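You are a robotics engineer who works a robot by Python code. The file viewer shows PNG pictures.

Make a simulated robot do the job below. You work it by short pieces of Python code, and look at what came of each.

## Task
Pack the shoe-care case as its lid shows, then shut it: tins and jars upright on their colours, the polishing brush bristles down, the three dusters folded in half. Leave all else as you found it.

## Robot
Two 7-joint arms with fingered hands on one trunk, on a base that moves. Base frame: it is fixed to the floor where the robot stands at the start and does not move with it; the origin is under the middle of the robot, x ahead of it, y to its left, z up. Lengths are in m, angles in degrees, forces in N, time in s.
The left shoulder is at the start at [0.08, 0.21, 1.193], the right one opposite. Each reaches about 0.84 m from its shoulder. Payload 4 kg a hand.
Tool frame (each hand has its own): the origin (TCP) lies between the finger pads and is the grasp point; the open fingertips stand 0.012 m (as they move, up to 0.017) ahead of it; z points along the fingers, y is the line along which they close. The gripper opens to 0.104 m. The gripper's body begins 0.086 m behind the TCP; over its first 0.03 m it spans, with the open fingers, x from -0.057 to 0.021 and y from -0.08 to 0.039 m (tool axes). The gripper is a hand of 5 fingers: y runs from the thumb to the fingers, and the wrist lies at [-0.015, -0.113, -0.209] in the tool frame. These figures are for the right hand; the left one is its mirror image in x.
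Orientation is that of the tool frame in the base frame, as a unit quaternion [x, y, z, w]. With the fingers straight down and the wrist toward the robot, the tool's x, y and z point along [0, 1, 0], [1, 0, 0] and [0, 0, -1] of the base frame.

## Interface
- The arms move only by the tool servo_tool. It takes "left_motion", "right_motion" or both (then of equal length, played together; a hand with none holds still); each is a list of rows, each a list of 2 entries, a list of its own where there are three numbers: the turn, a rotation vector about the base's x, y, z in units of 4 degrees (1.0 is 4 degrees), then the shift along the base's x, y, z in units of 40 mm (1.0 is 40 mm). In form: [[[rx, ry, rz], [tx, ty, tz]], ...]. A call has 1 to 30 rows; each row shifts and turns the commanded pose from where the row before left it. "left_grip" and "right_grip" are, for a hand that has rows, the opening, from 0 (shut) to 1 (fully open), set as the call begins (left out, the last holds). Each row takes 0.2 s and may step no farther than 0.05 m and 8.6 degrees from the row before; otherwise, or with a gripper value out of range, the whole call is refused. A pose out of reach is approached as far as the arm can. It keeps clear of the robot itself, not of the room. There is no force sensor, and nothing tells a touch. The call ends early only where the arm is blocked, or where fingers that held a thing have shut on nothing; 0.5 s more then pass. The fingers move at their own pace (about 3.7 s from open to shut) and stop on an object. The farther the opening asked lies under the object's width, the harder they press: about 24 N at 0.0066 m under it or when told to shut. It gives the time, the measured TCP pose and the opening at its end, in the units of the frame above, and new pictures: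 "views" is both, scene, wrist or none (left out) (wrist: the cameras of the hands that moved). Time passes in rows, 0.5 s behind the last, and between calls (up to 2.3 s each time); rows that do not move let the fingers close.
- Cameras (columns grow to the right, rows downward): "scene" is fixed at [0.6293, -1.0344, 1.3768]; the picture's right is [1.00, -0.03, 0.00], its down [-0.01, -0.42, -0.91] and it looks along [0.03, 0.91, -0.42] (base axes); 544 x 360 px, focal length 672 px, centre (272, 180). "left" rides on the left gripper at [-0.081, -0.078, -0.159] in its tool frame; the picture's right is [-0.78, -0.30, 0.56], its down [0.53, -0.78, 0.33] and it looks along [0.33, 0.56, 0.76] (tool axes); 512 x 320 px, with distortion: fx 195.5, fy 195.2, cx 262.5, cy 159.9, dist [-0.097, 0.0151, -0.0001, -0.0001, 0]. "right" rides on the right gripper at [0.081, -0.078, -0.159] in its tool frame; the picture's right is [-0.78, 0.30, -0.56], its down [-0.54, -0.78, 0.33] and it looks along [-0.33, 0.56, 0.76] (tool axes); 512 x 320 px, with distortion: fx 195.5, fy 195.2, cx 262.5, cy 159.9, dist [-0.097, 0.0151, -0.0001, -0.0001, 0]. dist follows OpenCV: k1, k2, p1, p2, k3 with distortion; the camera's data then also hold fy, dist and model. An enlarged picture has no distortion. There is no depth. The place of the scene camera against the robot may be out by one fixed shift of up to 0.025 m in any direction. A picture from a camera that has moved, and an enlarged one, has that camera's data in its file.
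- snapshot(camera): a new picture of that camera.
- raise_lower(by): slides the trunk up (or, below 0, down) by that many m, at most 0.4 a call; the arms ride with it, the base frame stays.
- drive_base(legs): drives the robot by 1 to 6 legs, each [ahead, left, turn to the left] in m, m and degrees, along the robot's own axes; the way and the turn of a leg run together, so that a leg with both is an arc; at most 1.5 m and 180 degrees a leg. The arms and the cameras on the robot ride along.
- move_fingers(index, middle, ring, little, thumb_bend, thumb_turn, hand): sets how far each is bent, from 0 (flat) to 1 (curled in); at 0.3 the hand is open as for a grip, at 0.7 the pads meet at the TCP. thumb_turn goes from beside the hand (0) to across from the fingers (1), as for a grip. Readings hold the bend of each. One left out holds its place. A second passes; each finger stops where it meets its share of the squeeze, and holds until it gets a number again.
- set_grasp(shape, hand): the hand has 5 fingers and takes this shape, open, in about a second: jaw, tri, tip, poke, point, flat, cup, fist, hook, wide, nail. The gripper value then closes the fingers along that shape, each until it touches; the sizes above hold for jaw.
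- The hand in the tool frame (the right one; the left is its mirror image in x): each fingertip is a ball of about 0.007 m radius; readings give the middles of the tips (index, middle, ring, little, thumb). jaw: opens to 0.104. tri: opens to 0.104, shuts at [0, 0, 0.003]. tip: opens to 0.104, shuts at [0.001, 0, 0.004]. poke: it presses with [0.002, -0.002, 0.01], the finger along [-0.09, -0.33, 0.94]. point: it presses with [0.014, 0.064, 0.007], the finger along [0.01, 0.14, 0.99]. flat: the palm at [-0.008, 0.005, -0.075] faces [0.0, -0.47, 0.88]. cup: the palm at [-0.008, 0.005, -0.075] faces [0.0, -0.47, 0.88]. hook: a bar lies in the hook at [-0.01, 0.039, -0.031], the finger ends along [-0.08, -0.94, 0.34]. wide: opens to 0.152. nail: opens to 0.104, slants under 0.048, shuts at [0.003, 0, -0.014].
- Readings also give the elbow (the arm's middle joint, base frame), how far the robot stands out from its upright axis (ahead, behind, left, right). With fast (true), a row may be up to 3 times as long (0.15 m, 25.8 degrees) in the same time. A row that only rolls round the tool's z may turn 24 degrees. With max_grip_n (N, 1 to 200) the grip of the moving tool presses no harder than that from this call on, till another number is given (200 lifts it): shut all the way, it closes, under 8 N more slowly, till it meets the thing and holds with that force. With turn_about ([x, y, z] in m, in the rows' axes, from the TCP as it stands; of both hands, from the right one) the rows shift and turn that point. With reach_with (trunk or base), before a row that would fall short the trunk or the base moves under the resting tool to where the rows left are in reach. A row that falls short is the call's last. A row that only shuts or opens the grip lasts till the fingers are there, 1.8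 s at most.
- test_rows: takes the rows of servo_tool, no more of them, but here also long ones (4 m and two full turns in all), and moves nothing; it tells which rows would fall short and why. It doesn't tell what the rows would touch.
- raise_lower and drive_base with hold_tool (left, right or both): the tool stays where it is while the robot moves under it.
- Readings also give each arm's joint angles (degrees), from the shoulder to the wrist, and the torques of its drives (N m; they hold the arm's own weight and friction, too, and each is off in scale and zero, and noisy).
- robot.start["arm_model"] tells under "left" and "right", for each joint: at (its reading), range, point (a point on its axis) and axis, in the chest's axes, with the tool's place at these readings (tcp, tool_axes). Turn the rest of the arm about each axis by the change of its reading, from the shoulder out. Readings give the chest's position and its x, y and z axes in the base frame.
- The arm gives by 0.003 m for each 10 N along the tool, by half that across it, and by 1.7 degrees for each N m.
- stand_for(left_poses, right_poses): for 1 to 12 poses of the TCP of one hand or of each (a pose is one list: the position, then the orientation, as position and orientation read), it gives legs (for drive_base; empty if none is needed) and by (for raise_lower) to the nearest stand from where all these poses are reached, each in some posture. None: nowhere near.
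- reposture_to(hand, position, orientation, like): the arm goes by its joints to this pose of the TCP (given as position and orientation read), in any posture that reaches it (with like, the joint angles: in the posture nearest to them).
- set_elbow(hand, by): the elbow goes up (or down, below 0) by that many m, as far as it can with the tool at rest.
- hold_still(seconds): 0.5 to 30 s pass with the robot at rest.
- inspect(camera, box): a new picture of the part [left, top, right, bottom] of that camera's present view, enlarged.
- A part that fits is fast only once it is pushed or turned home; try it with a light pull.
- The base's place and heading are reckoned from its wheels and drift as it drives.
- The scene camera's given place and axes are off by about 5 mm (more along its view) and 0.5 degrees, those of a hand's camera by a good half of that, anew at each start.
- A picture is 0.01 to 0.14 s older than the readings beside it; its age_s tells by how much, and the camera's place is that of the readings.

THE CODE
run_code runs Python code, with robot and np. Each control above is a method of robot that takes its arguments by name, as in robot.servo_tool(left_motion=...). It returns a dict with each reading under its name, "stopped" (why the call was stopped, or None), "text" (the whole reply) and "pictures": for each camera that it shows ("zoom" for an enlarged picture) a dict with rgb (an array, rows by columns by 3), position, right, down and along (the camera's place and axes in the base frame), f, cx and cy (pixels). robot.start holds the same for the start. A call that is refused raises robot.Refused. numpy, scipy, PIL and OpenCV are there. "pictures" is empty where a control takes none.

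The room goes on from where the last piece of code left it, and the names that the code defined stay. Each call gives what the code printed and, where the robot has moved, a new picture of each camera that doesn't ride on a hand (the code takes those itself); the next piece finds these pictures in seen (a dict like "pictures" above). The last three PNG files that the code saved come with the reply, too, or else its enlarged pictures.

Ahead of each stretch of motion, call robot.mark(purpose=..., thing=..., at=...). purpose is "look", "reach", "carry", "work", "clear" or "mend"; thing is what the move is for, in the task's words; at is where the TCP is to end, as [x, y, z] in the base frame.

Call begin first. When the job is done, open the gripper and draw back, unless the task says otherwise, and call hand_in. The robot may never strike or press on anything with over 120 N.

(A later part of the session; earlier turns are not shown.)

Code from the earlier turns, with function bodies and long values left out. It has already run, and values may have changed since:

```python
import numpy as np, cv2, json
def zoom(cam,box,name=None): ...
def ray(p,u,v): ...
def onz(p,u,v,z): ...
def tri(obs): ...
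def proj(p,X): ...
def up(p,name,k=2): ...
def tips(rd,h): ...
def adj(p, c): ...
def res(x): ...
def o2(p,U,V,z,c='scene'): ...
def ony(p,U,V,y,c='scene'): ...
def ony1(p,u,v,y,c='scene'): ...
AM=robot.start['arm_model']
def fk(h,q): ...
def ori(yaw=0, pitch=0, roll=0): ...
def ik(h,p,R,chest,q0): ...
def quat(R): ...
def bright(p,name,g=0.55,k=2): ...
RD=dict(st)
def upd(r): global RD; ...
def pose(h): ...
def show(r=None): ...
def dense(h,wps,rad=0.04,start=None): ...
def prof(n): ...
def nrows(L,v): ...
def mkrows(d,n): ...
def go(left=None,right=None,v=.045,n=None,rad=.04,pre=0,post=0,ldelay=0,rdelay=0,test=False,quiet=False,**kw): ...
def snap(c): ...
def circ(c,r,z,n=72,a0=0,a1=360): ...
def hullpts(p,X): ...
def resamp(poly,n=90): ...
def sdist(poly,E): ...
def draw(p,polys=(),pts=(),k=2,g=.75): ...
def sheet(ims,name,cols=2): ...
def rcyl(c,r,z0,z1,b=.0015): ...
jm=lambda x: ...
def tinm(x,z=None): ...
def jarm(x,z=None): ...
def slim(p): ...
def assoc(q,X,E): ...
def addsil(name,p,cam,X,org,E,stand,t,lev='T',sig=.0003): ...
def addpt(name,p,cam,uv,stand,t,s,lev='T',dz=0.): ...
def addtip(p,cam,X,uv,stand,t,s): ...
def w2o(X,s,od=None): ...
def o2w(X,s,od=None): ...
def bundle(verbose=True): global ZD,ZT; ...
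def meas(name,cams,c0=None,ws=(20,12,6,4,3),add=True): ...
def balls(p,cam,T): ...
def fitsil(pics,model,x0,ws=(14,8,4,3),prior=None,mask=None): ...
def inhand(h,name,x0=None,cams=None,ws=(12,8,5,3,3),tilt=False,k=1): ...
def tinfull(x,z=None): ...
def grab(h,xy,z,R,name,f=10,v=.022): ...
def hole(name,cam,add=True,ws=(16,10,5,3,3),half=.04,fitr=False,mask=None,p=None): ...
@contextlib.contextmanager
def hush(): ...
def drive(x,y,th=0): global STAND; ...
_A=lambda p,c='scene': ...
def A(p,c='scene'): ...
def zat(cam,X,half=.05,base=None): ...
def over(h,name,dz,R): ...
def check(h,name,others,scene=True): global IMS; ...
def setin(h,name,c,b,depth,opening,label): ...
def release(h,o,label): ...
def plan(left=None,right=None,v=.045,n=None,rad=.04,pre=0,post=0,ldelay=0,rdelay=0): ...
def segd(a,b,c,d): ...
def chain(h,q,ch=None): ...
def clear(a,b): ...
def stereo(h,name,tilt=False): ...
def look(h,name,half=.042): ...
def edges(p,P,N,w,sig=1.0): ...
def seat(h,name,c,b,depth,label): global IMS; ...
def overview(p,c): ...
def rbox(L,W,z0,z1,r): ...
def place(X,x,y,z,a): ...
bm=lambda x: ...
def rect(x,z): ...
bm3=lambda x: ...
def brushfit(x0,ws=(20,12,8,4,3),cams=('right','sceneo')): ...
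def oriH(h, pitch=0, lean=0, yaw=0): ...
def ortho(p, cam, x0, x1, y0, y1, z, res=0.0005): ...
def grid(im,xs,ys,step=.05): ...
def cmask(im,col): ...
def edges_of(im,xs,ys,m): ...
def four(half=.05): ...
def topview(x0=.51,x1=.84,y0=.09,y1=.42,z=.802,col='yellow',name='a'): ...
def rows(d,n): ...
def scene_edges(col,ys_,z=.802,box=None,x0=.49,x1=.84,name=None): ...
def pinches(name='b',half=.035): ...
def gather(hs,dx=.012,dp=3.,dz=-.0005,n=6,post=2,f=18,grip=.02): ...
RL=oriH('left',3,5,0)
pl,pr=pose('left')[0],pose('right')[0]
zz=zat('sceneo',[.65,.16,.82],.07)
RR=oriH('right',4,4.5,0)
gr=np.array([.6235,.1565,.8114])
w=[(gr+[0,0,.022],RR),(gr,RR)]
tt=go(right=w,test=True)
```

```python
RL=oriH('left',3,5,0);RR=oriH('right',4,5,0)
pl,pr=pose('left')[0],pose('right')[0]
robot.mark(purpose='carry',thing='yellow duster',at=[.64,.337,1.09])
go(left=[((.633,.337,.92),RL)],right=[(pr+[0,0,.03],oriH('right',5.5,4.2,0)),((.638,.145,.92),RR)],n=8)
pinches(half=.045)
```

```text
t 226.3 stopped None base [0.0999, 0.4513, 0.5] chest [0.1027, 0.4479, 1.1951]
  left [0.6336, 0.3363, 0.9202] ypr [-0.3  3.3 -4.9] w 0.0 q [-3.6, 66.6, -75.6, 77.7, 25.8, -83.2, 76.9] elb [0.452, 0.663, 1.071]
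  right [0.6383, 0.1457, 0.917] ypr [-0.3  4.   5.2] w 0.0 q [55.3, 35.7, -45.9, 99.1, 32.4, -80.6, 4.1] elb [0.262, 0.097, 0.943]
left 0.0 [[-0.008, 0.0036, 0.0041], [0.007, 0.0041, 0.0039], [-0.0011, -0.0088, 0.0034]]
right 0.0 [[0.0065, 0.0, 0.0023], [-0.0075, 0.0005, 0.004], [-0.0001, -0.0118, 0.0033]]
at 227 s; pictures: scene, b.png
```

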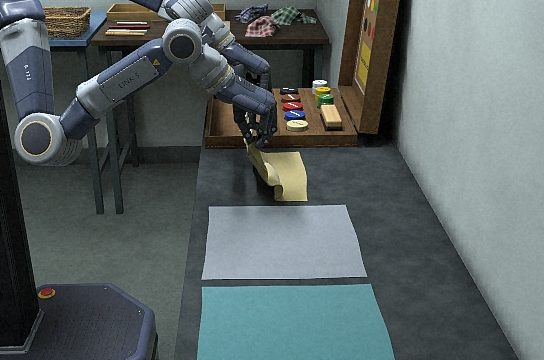

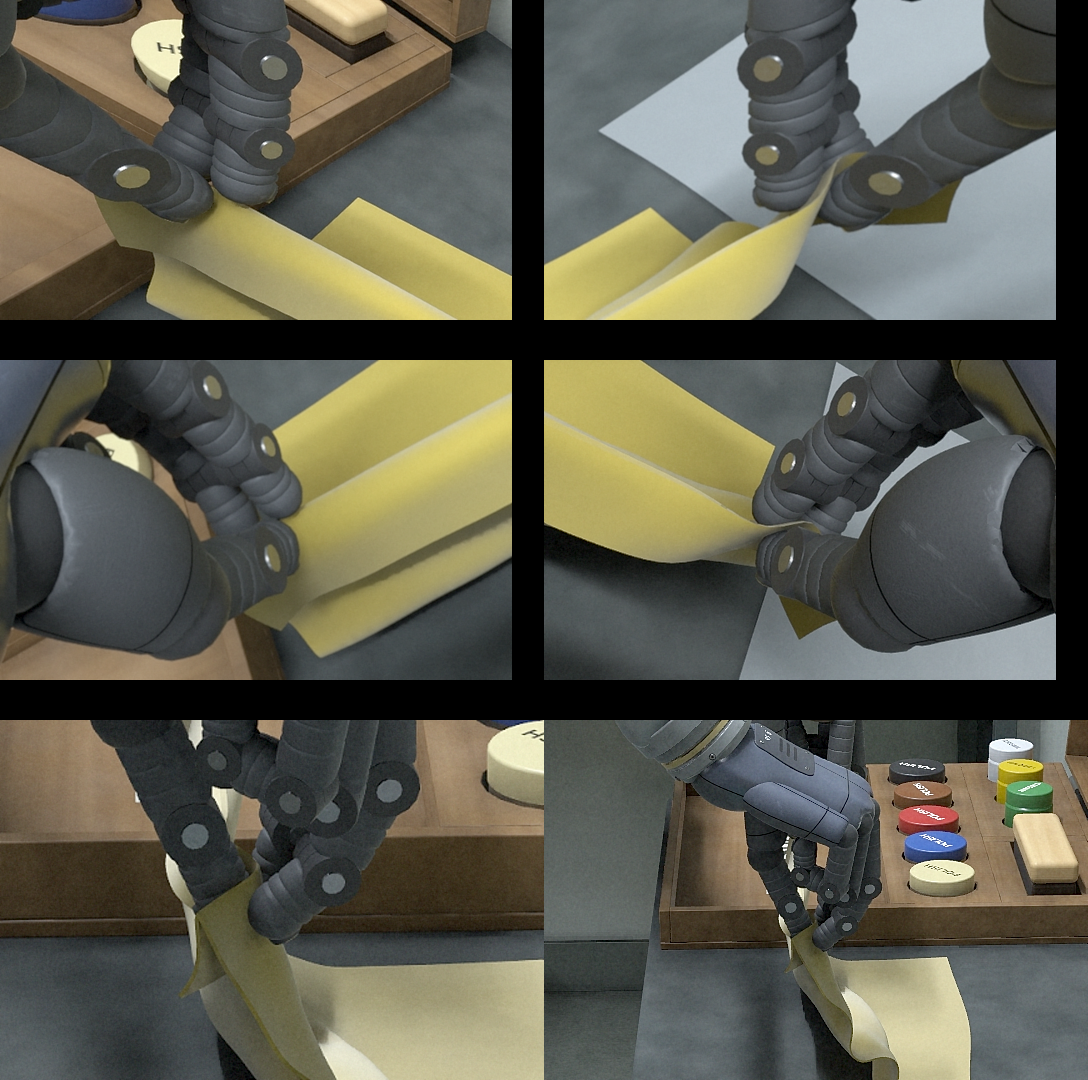

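```python
def both(pts,sep=.193,lean=5):
    # pts: (x, y centre, z, pitch)
    return dict(left=[((x,y+sep/2,z),oriH('left',pt,lean)) for x,y,z,pt in pts],right=[((x,y-sep/2,z),oriH('right',pt,lean)) for x,y,z,pt in pts])
YC=.573
for pt in(4,15):
    P=[(.65,.241,1.03,pt),(.63,.27,1.09,pt),(.56,YC-.03,1.09,pt),(.545,YC,1.07,pt)]
    go(**both(P),v=.04,test=True)
    go(**both(P+[(.55,YC,1.04,pt),(.67,YC,.93,pt*.5),(.57,YC,.83,4)]),v=.049,test=True)
```

```text
15 rows: every row is in reach
left fingertips at the last pose, as now bent (base frame): [[0.549, 0.661, 1.066], [0.549, 0.677, 1.065], [0.534, 0.699, 1.122], [0.533, 0.712, 1.128], [0.536, 0.668, 1.066]]
right fingertips at the last pose, as now bent (base frame): [[0.545, 0.483, 1.067], [0.546, 0.468, 1.065], [0.536, 0.445, 1.132], [0.534, 0.433, 1.135], [0.533, 0.476, 1.065]]
20 rows: every row is in reach
left fingertips at the last pose, as now bent (base frame): [[0.574, 0.661, 0.826], [0.574, 0.677, 0.825], [0.559, 0.699, 0.882], [0.557, 0.712, 0.888], [0.561, 0.668, 0.826]]
right fingertips at the last pose, as now bent (base frame): [[0.57, 0.483, 0.827], [0.571, 0.468, 0.825], [0.562, 0.445, 0.892], [0.559, 0.433, 0.895], [0.558, 0.476, 0.825]]
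15 rows: every row is in reach
left fingertips at the last pose, as now bent (base frame): [[0.549, 0.661, 1.067], [0.55, 0.677, 1.066], [0.524, 0.699, 1.119], [0.522, 0.712, 1.125], [0.537, 0.668, 1.064]]
right fingertips at the last pose, as now bent (base frame): [[0.545, 0.483, 1.067], [0.547, 0.468, 1.065], [0.525, 0.445, 1.129], [0.522, 0.433, 1.132], [0.534, 0.476, 1.063]]
20 rows: every row is in reach
left fingertips at the last pose, as now bent (base frame): [[0.574, 0.661, 0.826], [0.574, 0.677, 0.825], [0.559, 0.699, 0.882], [0.557, 0.712, 0.888], [0.561, 0.668, 0.826]]
right fingertips at the last pose, as now bent (base frame): [[0.57, 0.483, 0.827], [0.571, 0.468, 0.825], [0.561, 0.445, 0.892], [0.559, 0.433, 0.895], [0.558, 0.476, 0.825]]
at 227 s; pictures: scene
```

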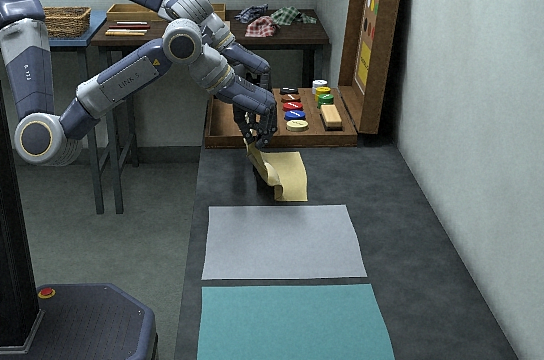

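```python
robot.mark(purpose='carry',thing='yellow duster',at=[.55,YC+.0965,1.07])
P=[(.65,.241,1.03,8),(.635,.265,1.09,10),(.565,YC-.04,1.09,10),(.552,YC,1.072,10)]
go(**both(P),n=21,rad=.05)
def side(name='a',X=(.6,.5,.93),half=.16):
    p=zat('sceneo',X,half);up(p,name);return p
ps=side();sheet([draw(snap('left')),draw(snap('right'))],'c',1)
```

```text
t 231.9 stopped None base [0.0999, 0.4513, 0.5] chest [0.1023, 0.4501, 1.1957]
  left [0.5517, 0.6696, 1.0716] ypr [ 0.1  9.9 -5.2] w 0.0036 q [59.9, 64.0, -55.1, 126.4, 51.2, -96.7, 42.2] elb [0.296, 0.897, 1.054]
  right [0.5515, 0.4769, 1.0713] ypr [0.2 9.8 5. ] w 0.0 q [11.9, 87.4, -74.1, 111.1, 44.7, -103.5, 87.7] elb [0.47, 0.16, 1.177]
at 233 s; pictures: scene, a.png, c.png
```

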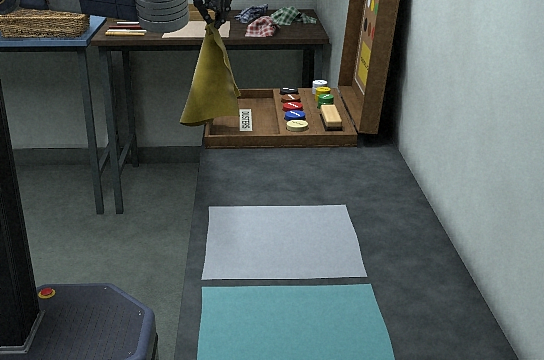

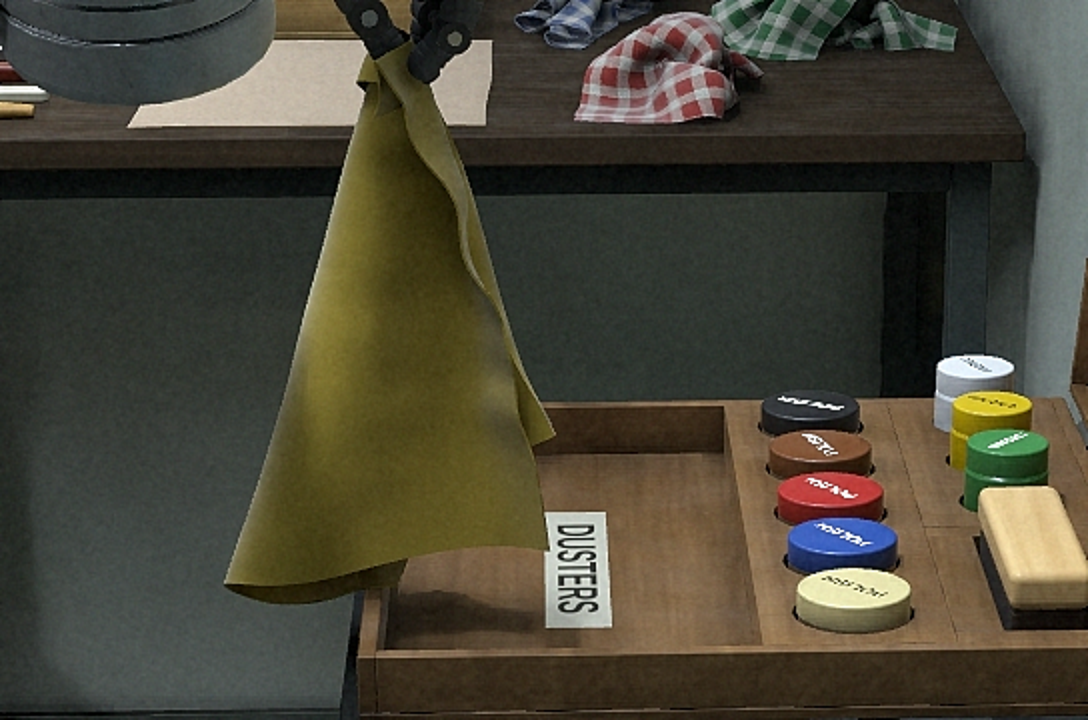

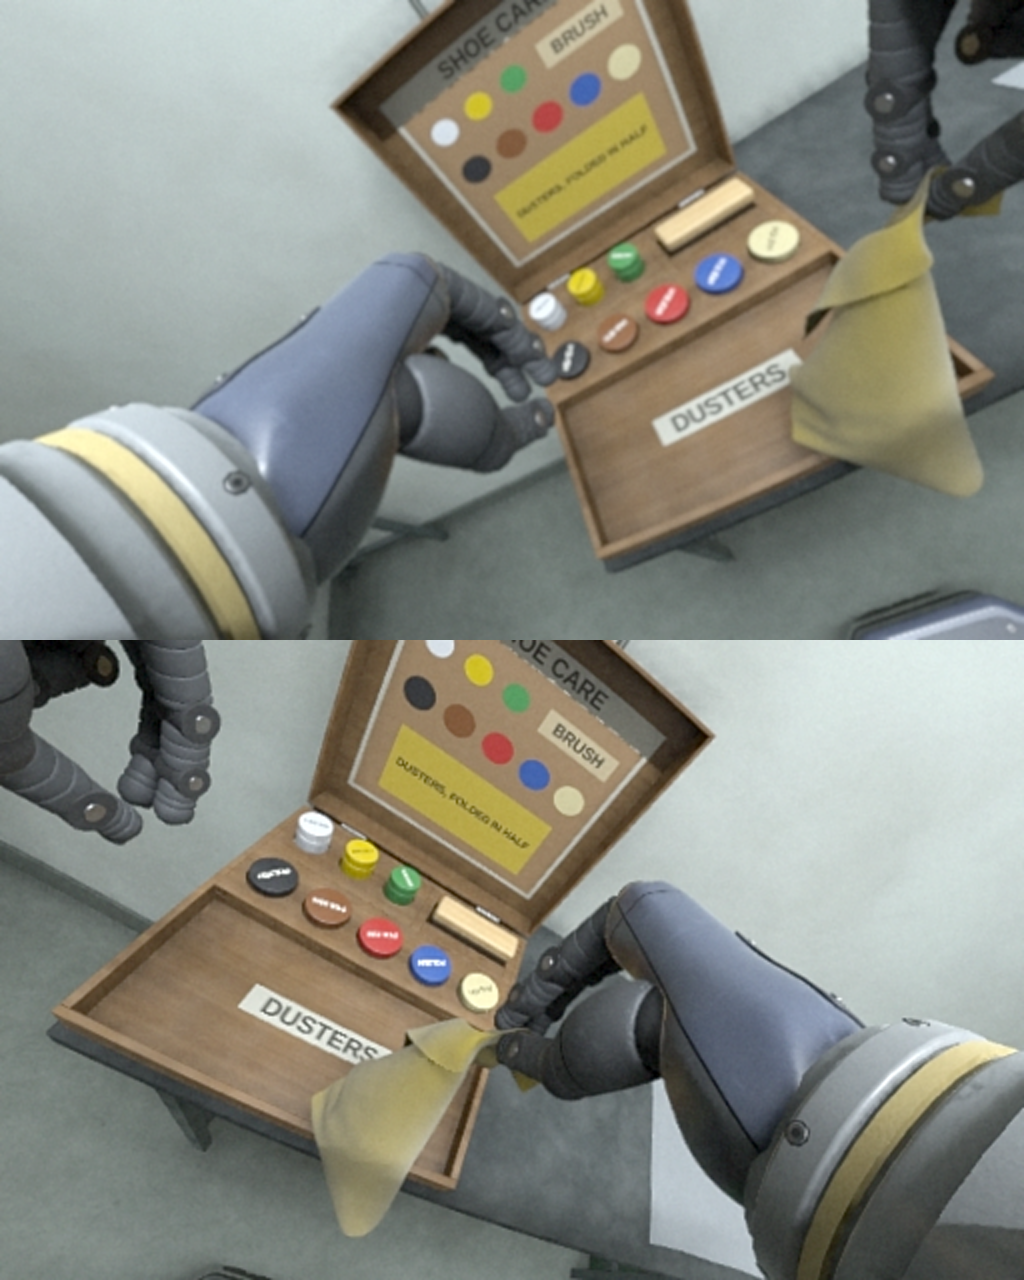

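```python
show()
zl=zoom('left',[365,75,512,260]);zr=zoom('right',[130,170,290,315]);zs=zat('sceneo',[.57,.50,.94],.14)
up(zl,'a');up(zr,'b');up(zs,'c')
```

```text
t 231.9 stopped None base [0.0999, 0.4513, 0.5] chest [0.1023, 0.4501, 1.1957]
  left [0.5517, 0.6696, 1.0716] ypr [ 0.1  9.9 -5.2] w 0.0036 q [59.9, 64.0, -55.1, 126.4, 51.2, -96.7, 42.2] elb [0.296, 0.897, 1.054]
  right [0.5515, 0.4769, 1.0713] ypr [0.2 9.8 5. ] w 0.0 q [11.9, 87.4, -74.1, 111.1, 44.7, -103.5, 87.7] elb [0.47, 0.16, 1.177]
at 234 s; pictures: a.png, b.png, c.png
```

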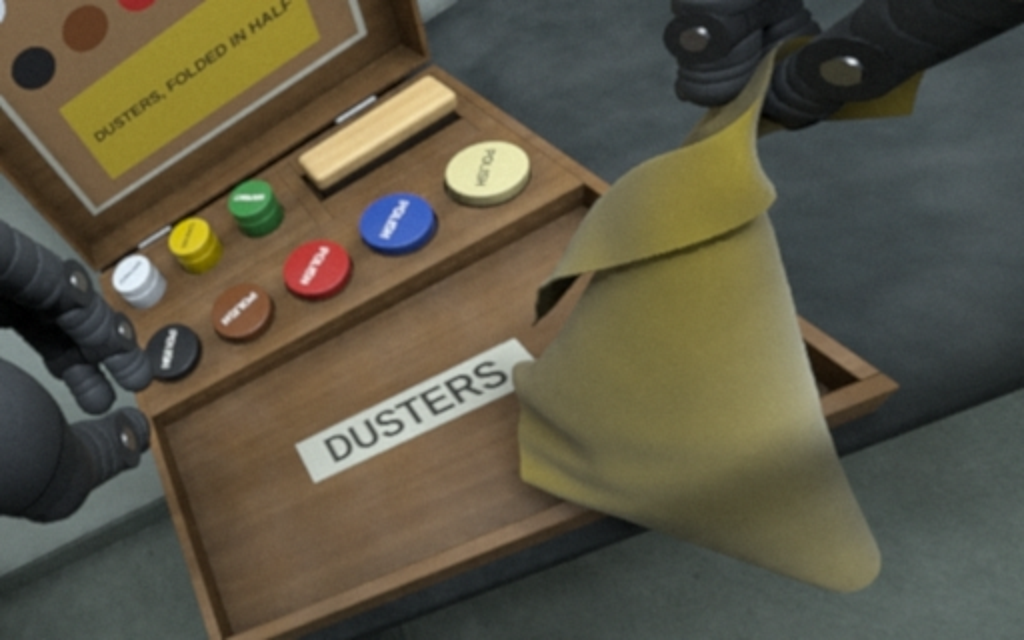

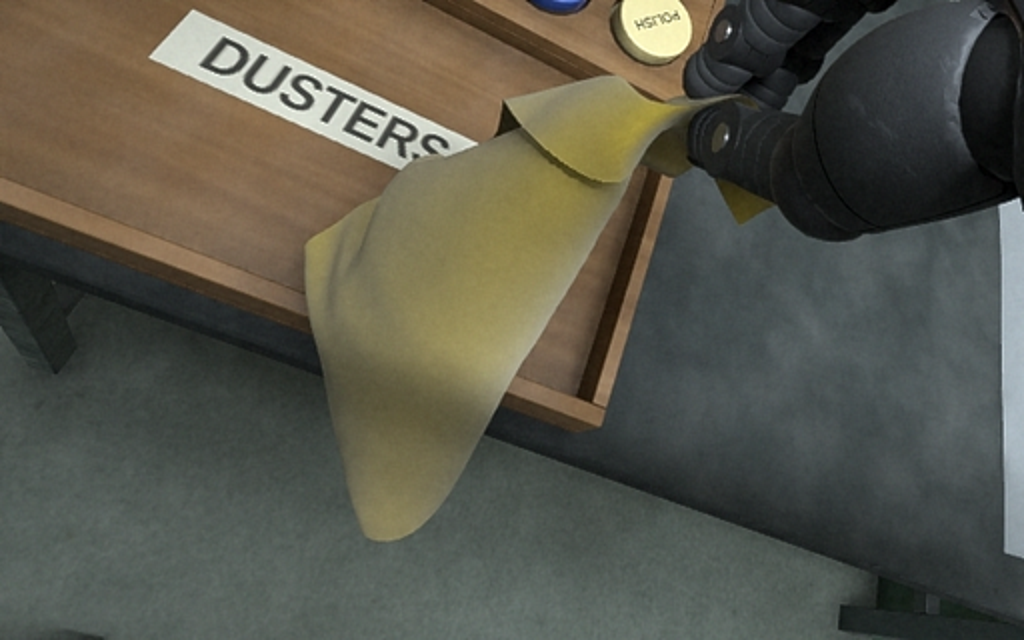

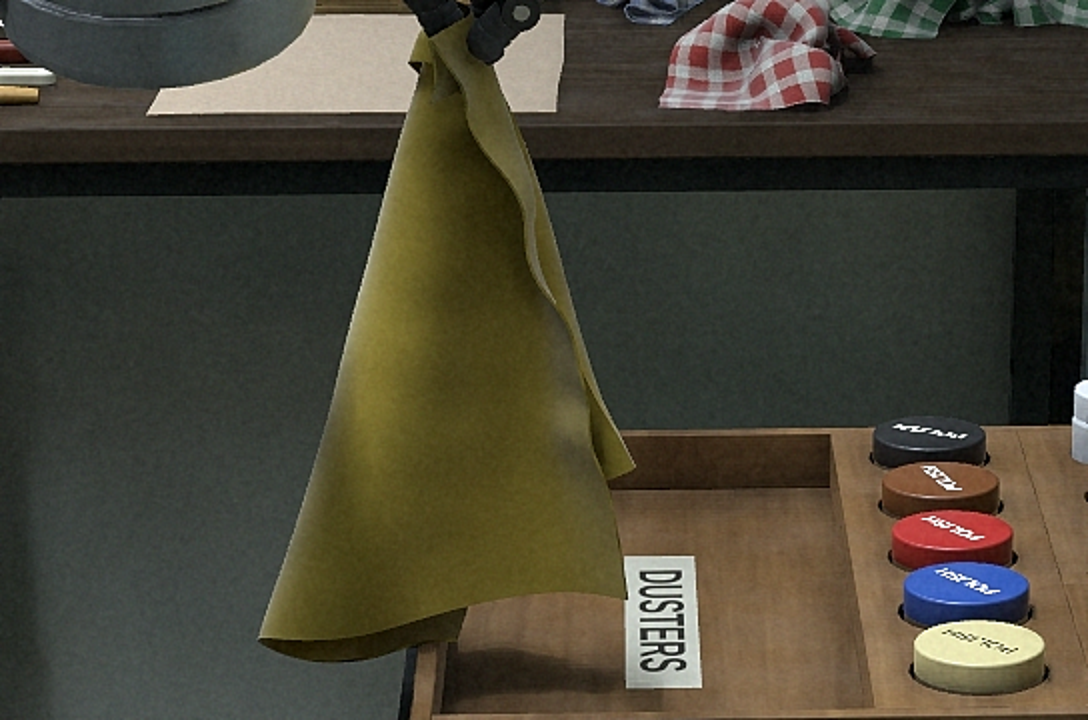

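```python
import inspect as _i
show()
```

```text
t 231.9 stopped None base [0.0999, 0.4513, 0.5] chest [0.1023, 0.4501, 1.1957]
  left [0.5517, 0.6696, 1.0716] ypr [ 0.1  9.9 -5.2] w 0.0036 q [59.9, 64.0, -55.1, 126.4, 51.2, -96.7, 42.2] elb [0.296, 0.897, 1.054]
  right [0.5515, 0.4769, 1.0713] ypr [0.2 9.8 5. ] w 0.0 q [11.9, 87.4, -74.1, 111.1, 44.7, -103.5, 87.7] elb [0.47, 0.16, 1.177]
at 234 s; pictures: none, as the robot has not moved
```

```python
zs=zat('sceneo',(.58,.53,.94),.17);up(zs,'a')
zl=zat('left',(.57,.53,.93),.15);up(zl,'b')
sheet([draw(snap('left'),k=1),draw(snap('right'),k=1),draw(snap('scene'),k=1)],'c',2)
print(zs['rgb'].shape,zl['rgb'].shape)
```

```text
(360, 544, 3) (320, 512, 3)
at 234 s; pictures: a.png, b.png, c.png
```

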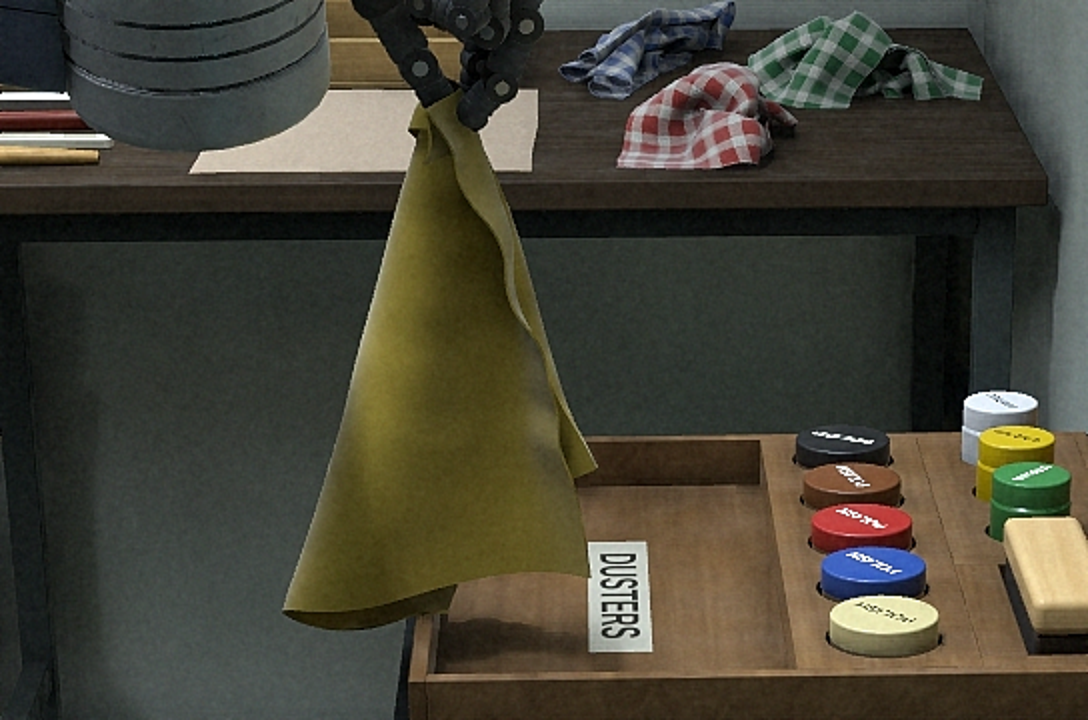

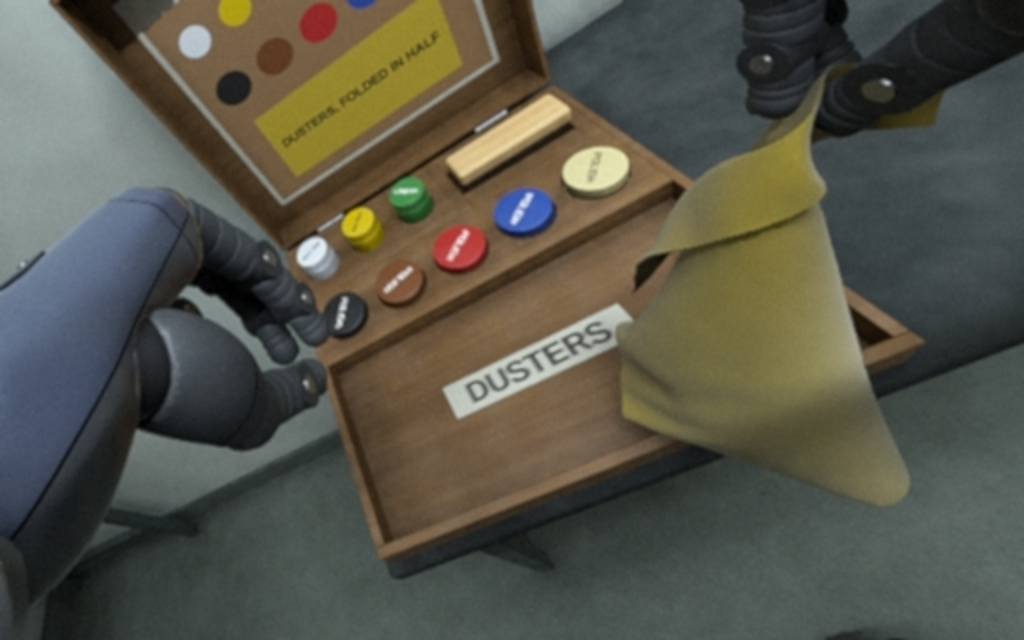

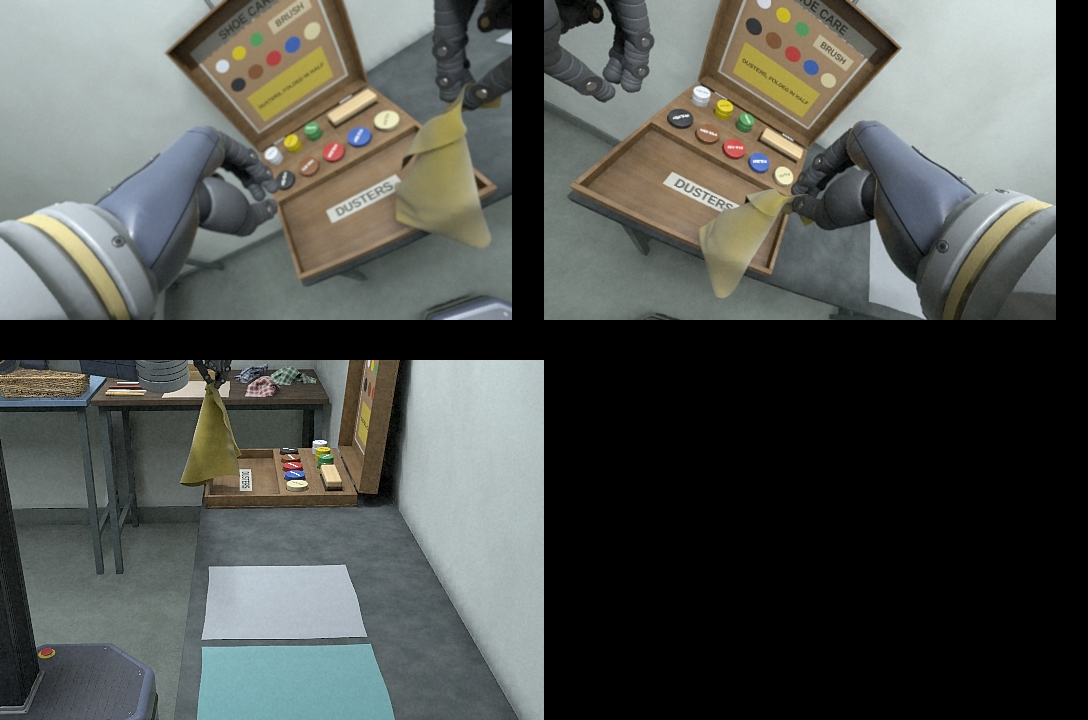

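```python
X,res=tri([(A(zs,'sceneo'),597/2,468/2),(A(zl,'left'),637/2,287/2)]);print(X,res)
X2,res=tri([(A(zs,'sceneo'),587/2,577/2),(A(zl,'left'),637/2,287/2)]);print(X2,res)
X3,res=tri([(A(zs,'sceneo'),597/2,468/2),(A(zl,'left'),617/2,325/2)]);print(X3,res)
z1=zat('sceneo',X,.07);z2=zat('left',X,.07);z3=zat('right',X,.07)
up(z1,'a');up(z2,'b');up(z3,'c')
print(proj(A(z3,'right'),X)*2)
```

```text
[0.5996 0.5016 0.8942] [0.0044, 0.0044]
[0.6056 0.4881 0.8509] [0.0081, 0.0081]
[0.5932 0.5243 0.8846] [0.0108, 0.0108]
[[534.0069 308.7009]]
at 234 s; pictures: a.png, b.png, c.png
```

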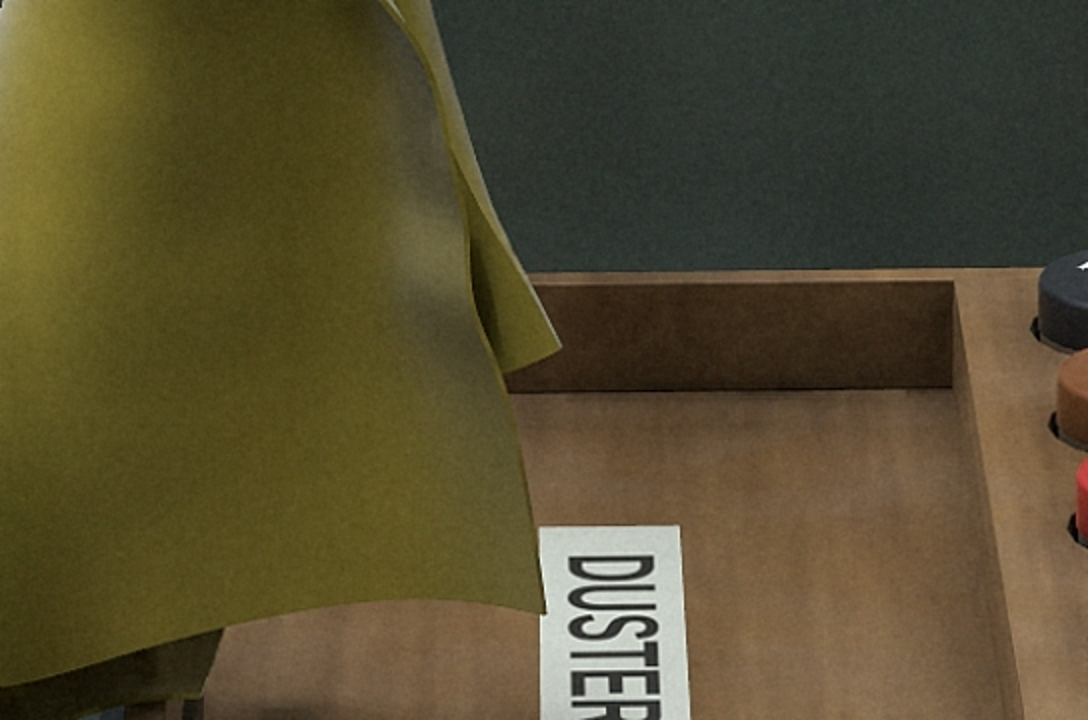

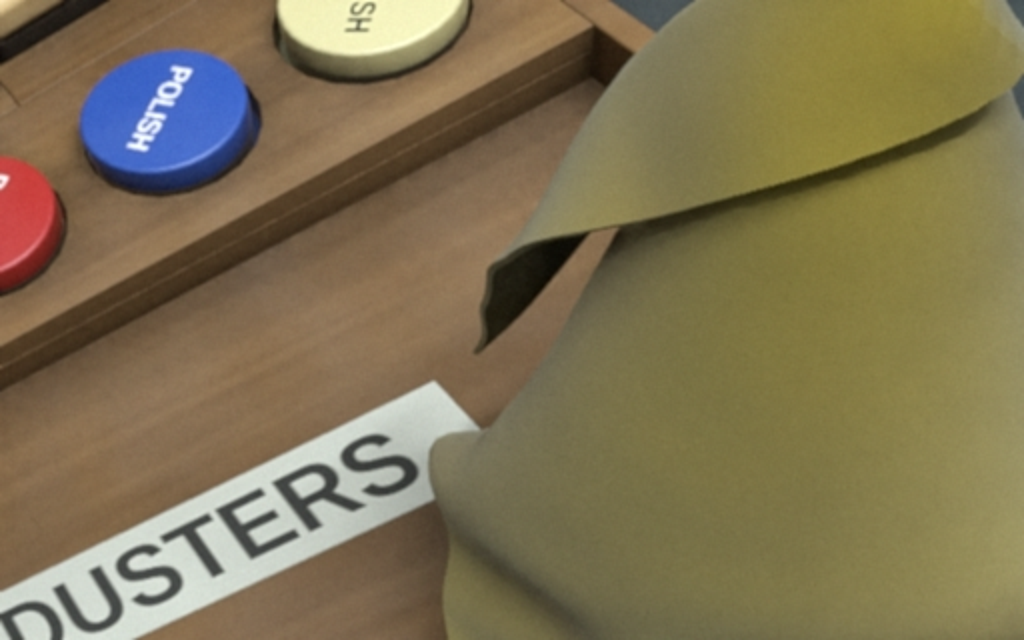

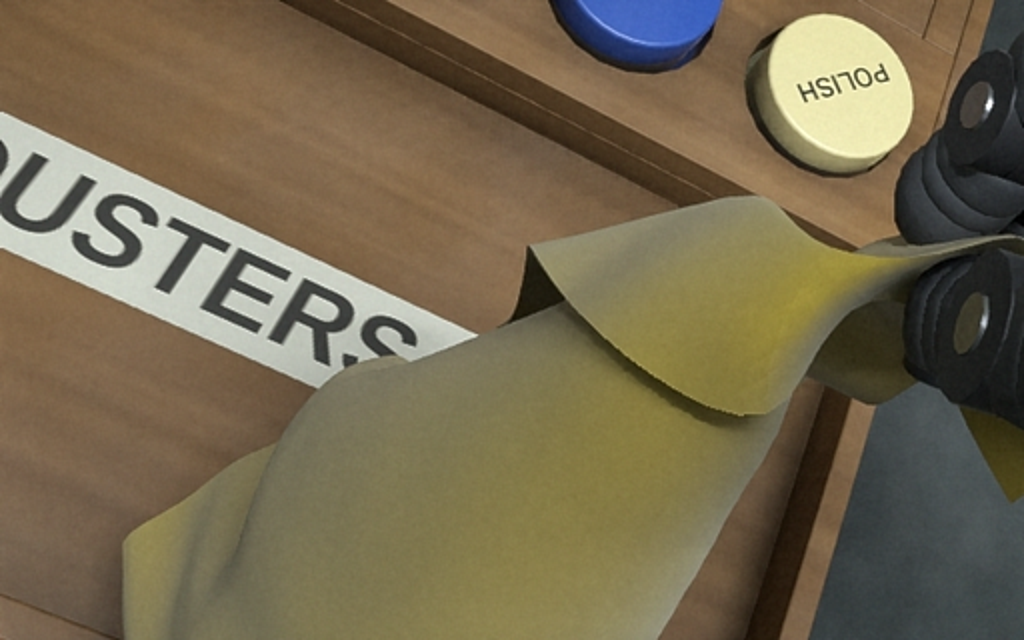

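```python
P=pose('right')[0]
S1,L2,R3=A(z1,'sceneo'),A(z2,'left'),A(z3,'right')
F,res=tri([(S1,562/2,348/2),(L2,492/2,266/2),(R3,528/2,247/2)]);print('fold-edge',F,res,np.linalg.norm(F-P))
print(tri([(S1,562/2,348/2),(R3,528/2,247/2)]))
def atdist(p,u,v,P,ds):
    o,d=ray(p,u,v);out=[]
    for D in ds:
        b=d@(o-P);c=(o-P)@(o-P)-D*D;disc=b*b-c
        out.append([(o+d*(-b+s*np.sqrt(disc))).round(3).tolist() for s in(-1,1)] if disc>=0 else None)
    return out
print('left tip',atdist(L2,478/2,352/2,P,[.215,.225,.237]))
print('scene low corner',atdist(S1,546/2,613/2,P,[.225,.23,.237,.242]))
print('turn pt',tri([(A(zl,'left'),825/2,190/2),(R3,750/2,415/2)]))
for D in(.215,.225,.237):
    X=np.array(atdist(L2,478/2,352/2,P,[D])[0][1]);print(D,X,proj(S1,X)*2,proj(R3,X)*2)
am=robot.start['arm_model']
print({h:[j['range'] for j in am[h]['joints']] if 'joints' in am[h] else am[h].keys() for h in('left','right')})
```

```text
fold-edge [0.6062 0.501  0.8993] [0.0037, 0.0078, 0.0088] 0.18208869050360585
(array([0.6071, 0.5086, 0.8956]), [0.0037, 0.0037])
left tip [[[0.449, 0.599, 1.216], [0.606, 0.498, 0.864]], [[0.445, 0.602, 1.225], [0.61, 0.495, 0.855]], [[0.44, 0.605, 1.236], [0.615, 0.492, 0.843]]]
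scene low corner [[[0.602, 0.342, 0.898], [0.6, 0.475, 0.852]], [[0.603, 0.328, 0.903], [0.6, 0.489, 0.847]], [[0.603, 0.312, 0.909], [0.6, 0.505, 0.841]], [[0.603, 0.301, 0.913], [0.6, 0.516, 0.837]]]
turn pt (array([0.5218, 0.4953, 1.0582]), [0.0007, 0.0007])
0.215 [0.606 0.498 0.864] [[575.6578 512.4242]] [[518.4839 337.4872]]
0.225 [0.61  0.495 0.855] [[597.0631 561.3839]] [[525.2901 341.2866]]
0.237 [0.615 0.492 0.843] [[623.8383 624.8437]] [[529.6387 345.4565]]
{'left': dict_keys(['at', 'range', 'point', 'axis', 'slides', 'tcp', 'tool_axes']), 'right': dict_keys(['at', 'range', 'point', 'axis', 'slides', 'tcp', 'tool_axes'])}
at 234 s; pictures: none, as the robot has not moved
```

```python
Fq=np.array([.605,.505,.893])
z2b=zat('left',Fq,.035);z3b=zat('right',Fq,.035)
def gam(p,g=.55):
    q=dict(p);q['rgb']=(255*(p['rgb']/255.)**g).astype(np.uint8);return q
up(gam(z2b),'a');up(gam(z3b),'b')
z1b=zat('sceneo',(.56,.49,.99),.09);up(gam(z1b),'c')
print(onz(S1,680/2,527/2,.8078),onz(S1,540/2,527/2,.8078),onz(L2,436/2,381/2,.8078))
print(onz(S1,955/2,282/2,ZD),onz(L2,594/2,27/2,ZD))
print(proj(A(z2b,'left'),[.6071,.5086,.8956])*2,proj(A(z3b,'right'),[.6071,.5086,.8956])*2,AM['left']['range'])
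```

```text
[0.6264 0.6533 0.8078] [0.5965 0.6543 0.8078] [0.6282 0.4949 0.8078]
[0.6885 0.7473 0.8324] [0.6924 0.4045 0.8324]
[[450.628  312.4581]] [[514.9921 273.1937]] [[-107.0, 107.0], [-66.0, 124.0], [-147.0, 147.0], [2.0, 147.0], [-164.0, 164.0], [-115.0, 115.0], [-172.0, 172.0]]
at 234 s; pictures: a.png, b.png, c.png
```

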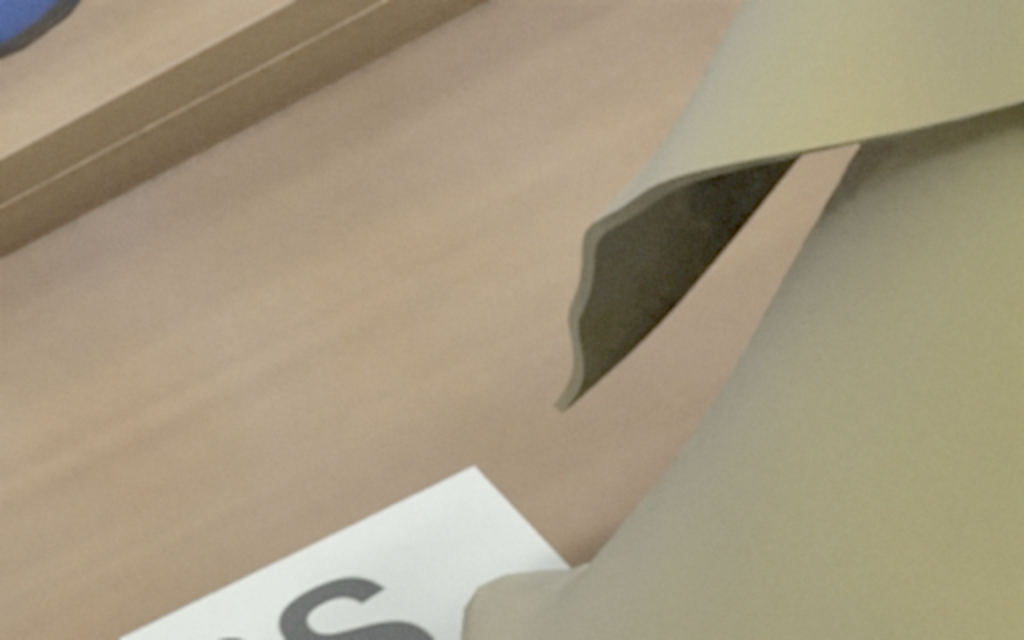

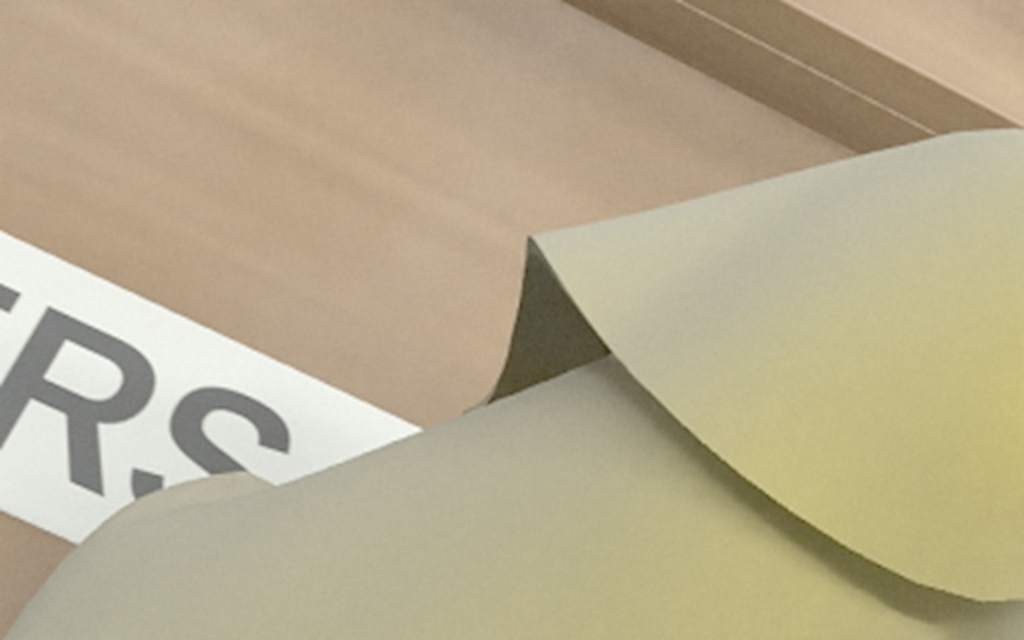

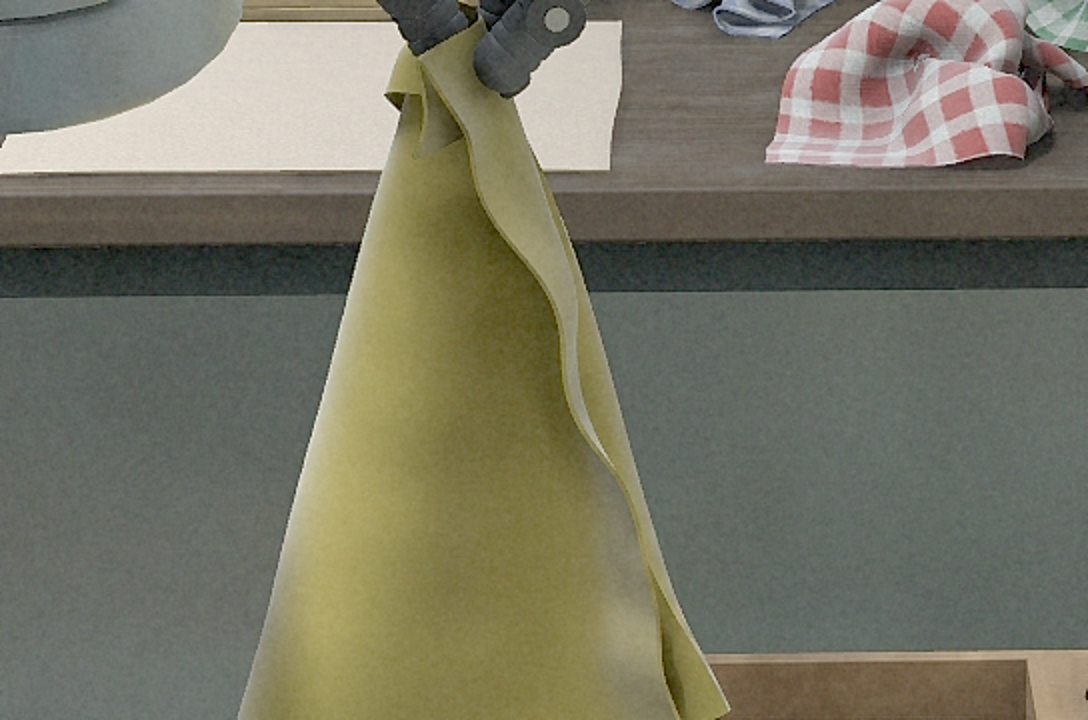

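```python
L2b,R3b=A(z2b,'left'),A(z3b,'right')
for nm,o in dict(tip3=[(S1,281,174),(L2b,281,204),(R3b,232,206)],tipLR=[(L2b,281,204),(R3b,232,206)],tipLS=[(S1,281,174),(L2b,281,204)],tipRS=[(S1,281,174),(R3b,232,206)],wrapLR=[(L2b,298,115),(R3b,265,118)],lowLS=[(S1,273,306),(L2b,281,204)],lowRS=[(S1,273,306),(R3b,232,206)]).items():
    X,res=tri(o);print(nm,X,res,np.linalg.norm(X-P).round(3))
print(L2b['position'],R3b['position'])
# epipolar lines of scene features in the hand views
for nm,(u,v) in dict(hi=(281,174),lo=(273,306)).items():
    o,d=ray(S1,u,v);Q=np.array([o+d*(y-o[1])/d[1] for y in(.44,.46,.48,.5,.52,.54)]);print(nm,Q.round(3).tolist());print((proj(L2b,Q)*2).round().tolist());print((proj(R3b,Q)*2).round().tolist())
```

```text
tip3 [0.5973 0.5064 0.8915] [0.0072, 0.0036, 0.0036] 0.188
tipLR [0.5924 0.5066 0.8937] [0.0, 0.0] 0.185
tipLS [0.5989 0.5063 0.8923] [0.0054, 0.0054] 0.187
tipRS [0.599  0.5069 0.892 ] [0.0054, 0.0054] 0.188
wrapLR [0.5715 0.5171 0.9715] [0.0007, 0.0007] 0.109
lowLS [0.6058 0.4932 0.8481] [0.0064, 0.0064] 0.23
lowRS [0.6063 0.5005 0.8461] [0.0072, 0.0072] 0.233
[0.4456 0.6019 1.2242] [0.4428 0.5433 1.2215]
hi [[0.605, 0.44, 0.916], [0.604, 0.46, 0.909], [0.604, 0.48, 0.903], [0.604, 0.5, 0.897], [0.604, 0.52, 0.89], [0.603, 0.54, 0.884]]
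[[1147.0, -107.0], [934.0, 34.0], [735.0, 166.0], [548.0, 290.0], [373.0, 406.0], [207.0, 516.0]]
[[1169.0, 522.0], [974.0, 460.0], [778.0, 397.0], [581.0, 334.0], [383.0, 270.0], [183.0, 206.0]]
lo [[0.601, 0.44, 0.864], [0.6, 0.46, 0.857], [0.6, 0.48, 0.85], [0.6, 0.5, 0.843], [0.6, 0.52, 0.836], [0.599, 0.54, 0.829]]
[[1122.0, 188.0], [931.0, 310.0], [752.0, 424.0], [583.0, 531.0], [424.0, 632.0], [274.0, 728.0]]
[[955.0, 700.0], [774.0, 646.0], [592.0, 591.0], [410.0, 537.0], [227.0, 482.0], [43.0, 427.0]]
at 234 s; pictures: none, as the robot has not moved
```

```python
print(proj(A(z1b,'sceneo'),tips(RD,'right')[[0,1,4]])*2, proj(A(z1b,'sceneo'),[.5218,.4953,1.0582])*2)
upd(robot.hold_still(seconds=1));show()
z1=zat('sceneo',(.5996,.5016,.8942),.07);z2b=zat('left',Fq,.035);z3b=zat('right',Fq,.035)
up(z1,'a');up(gam(z2b),'b');up(gam(z3b),'c');print([p.get('age_s') for p in(z1,z2b,z3b)])
```

```text
[[498.9009  41.8454]
 [501.335   65.6613]
 [450.8569  62.7793]] [[378.6592  79.9172]]
t 234.7 stopped None base [0.0999, 0.4513, 0.5] chest [0.1024, 0.4501, 1.1957]
  left [0.5517, 0.6695, 1.0716] ypr [ 0.1  9.9 -5.2] w 0.0036 q [59.9, 64.0, -55.1, 126.4, 51.2, -96.7, 42.2] elb [0.296, 0.897, 1.054]
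  right [0.5516, 0.4768, 1.0713] ypr [0.2 9.8 5. ] w 0.0 q [11.9, 87.4, -74.1, 111.1, 44.7, -103.5, 87.7] elb [0.47, 0.16, 1.177]
[0.099, 0.037, 0.033]
at 235 s; pictures: scene, a.png, b.png, c.png
```

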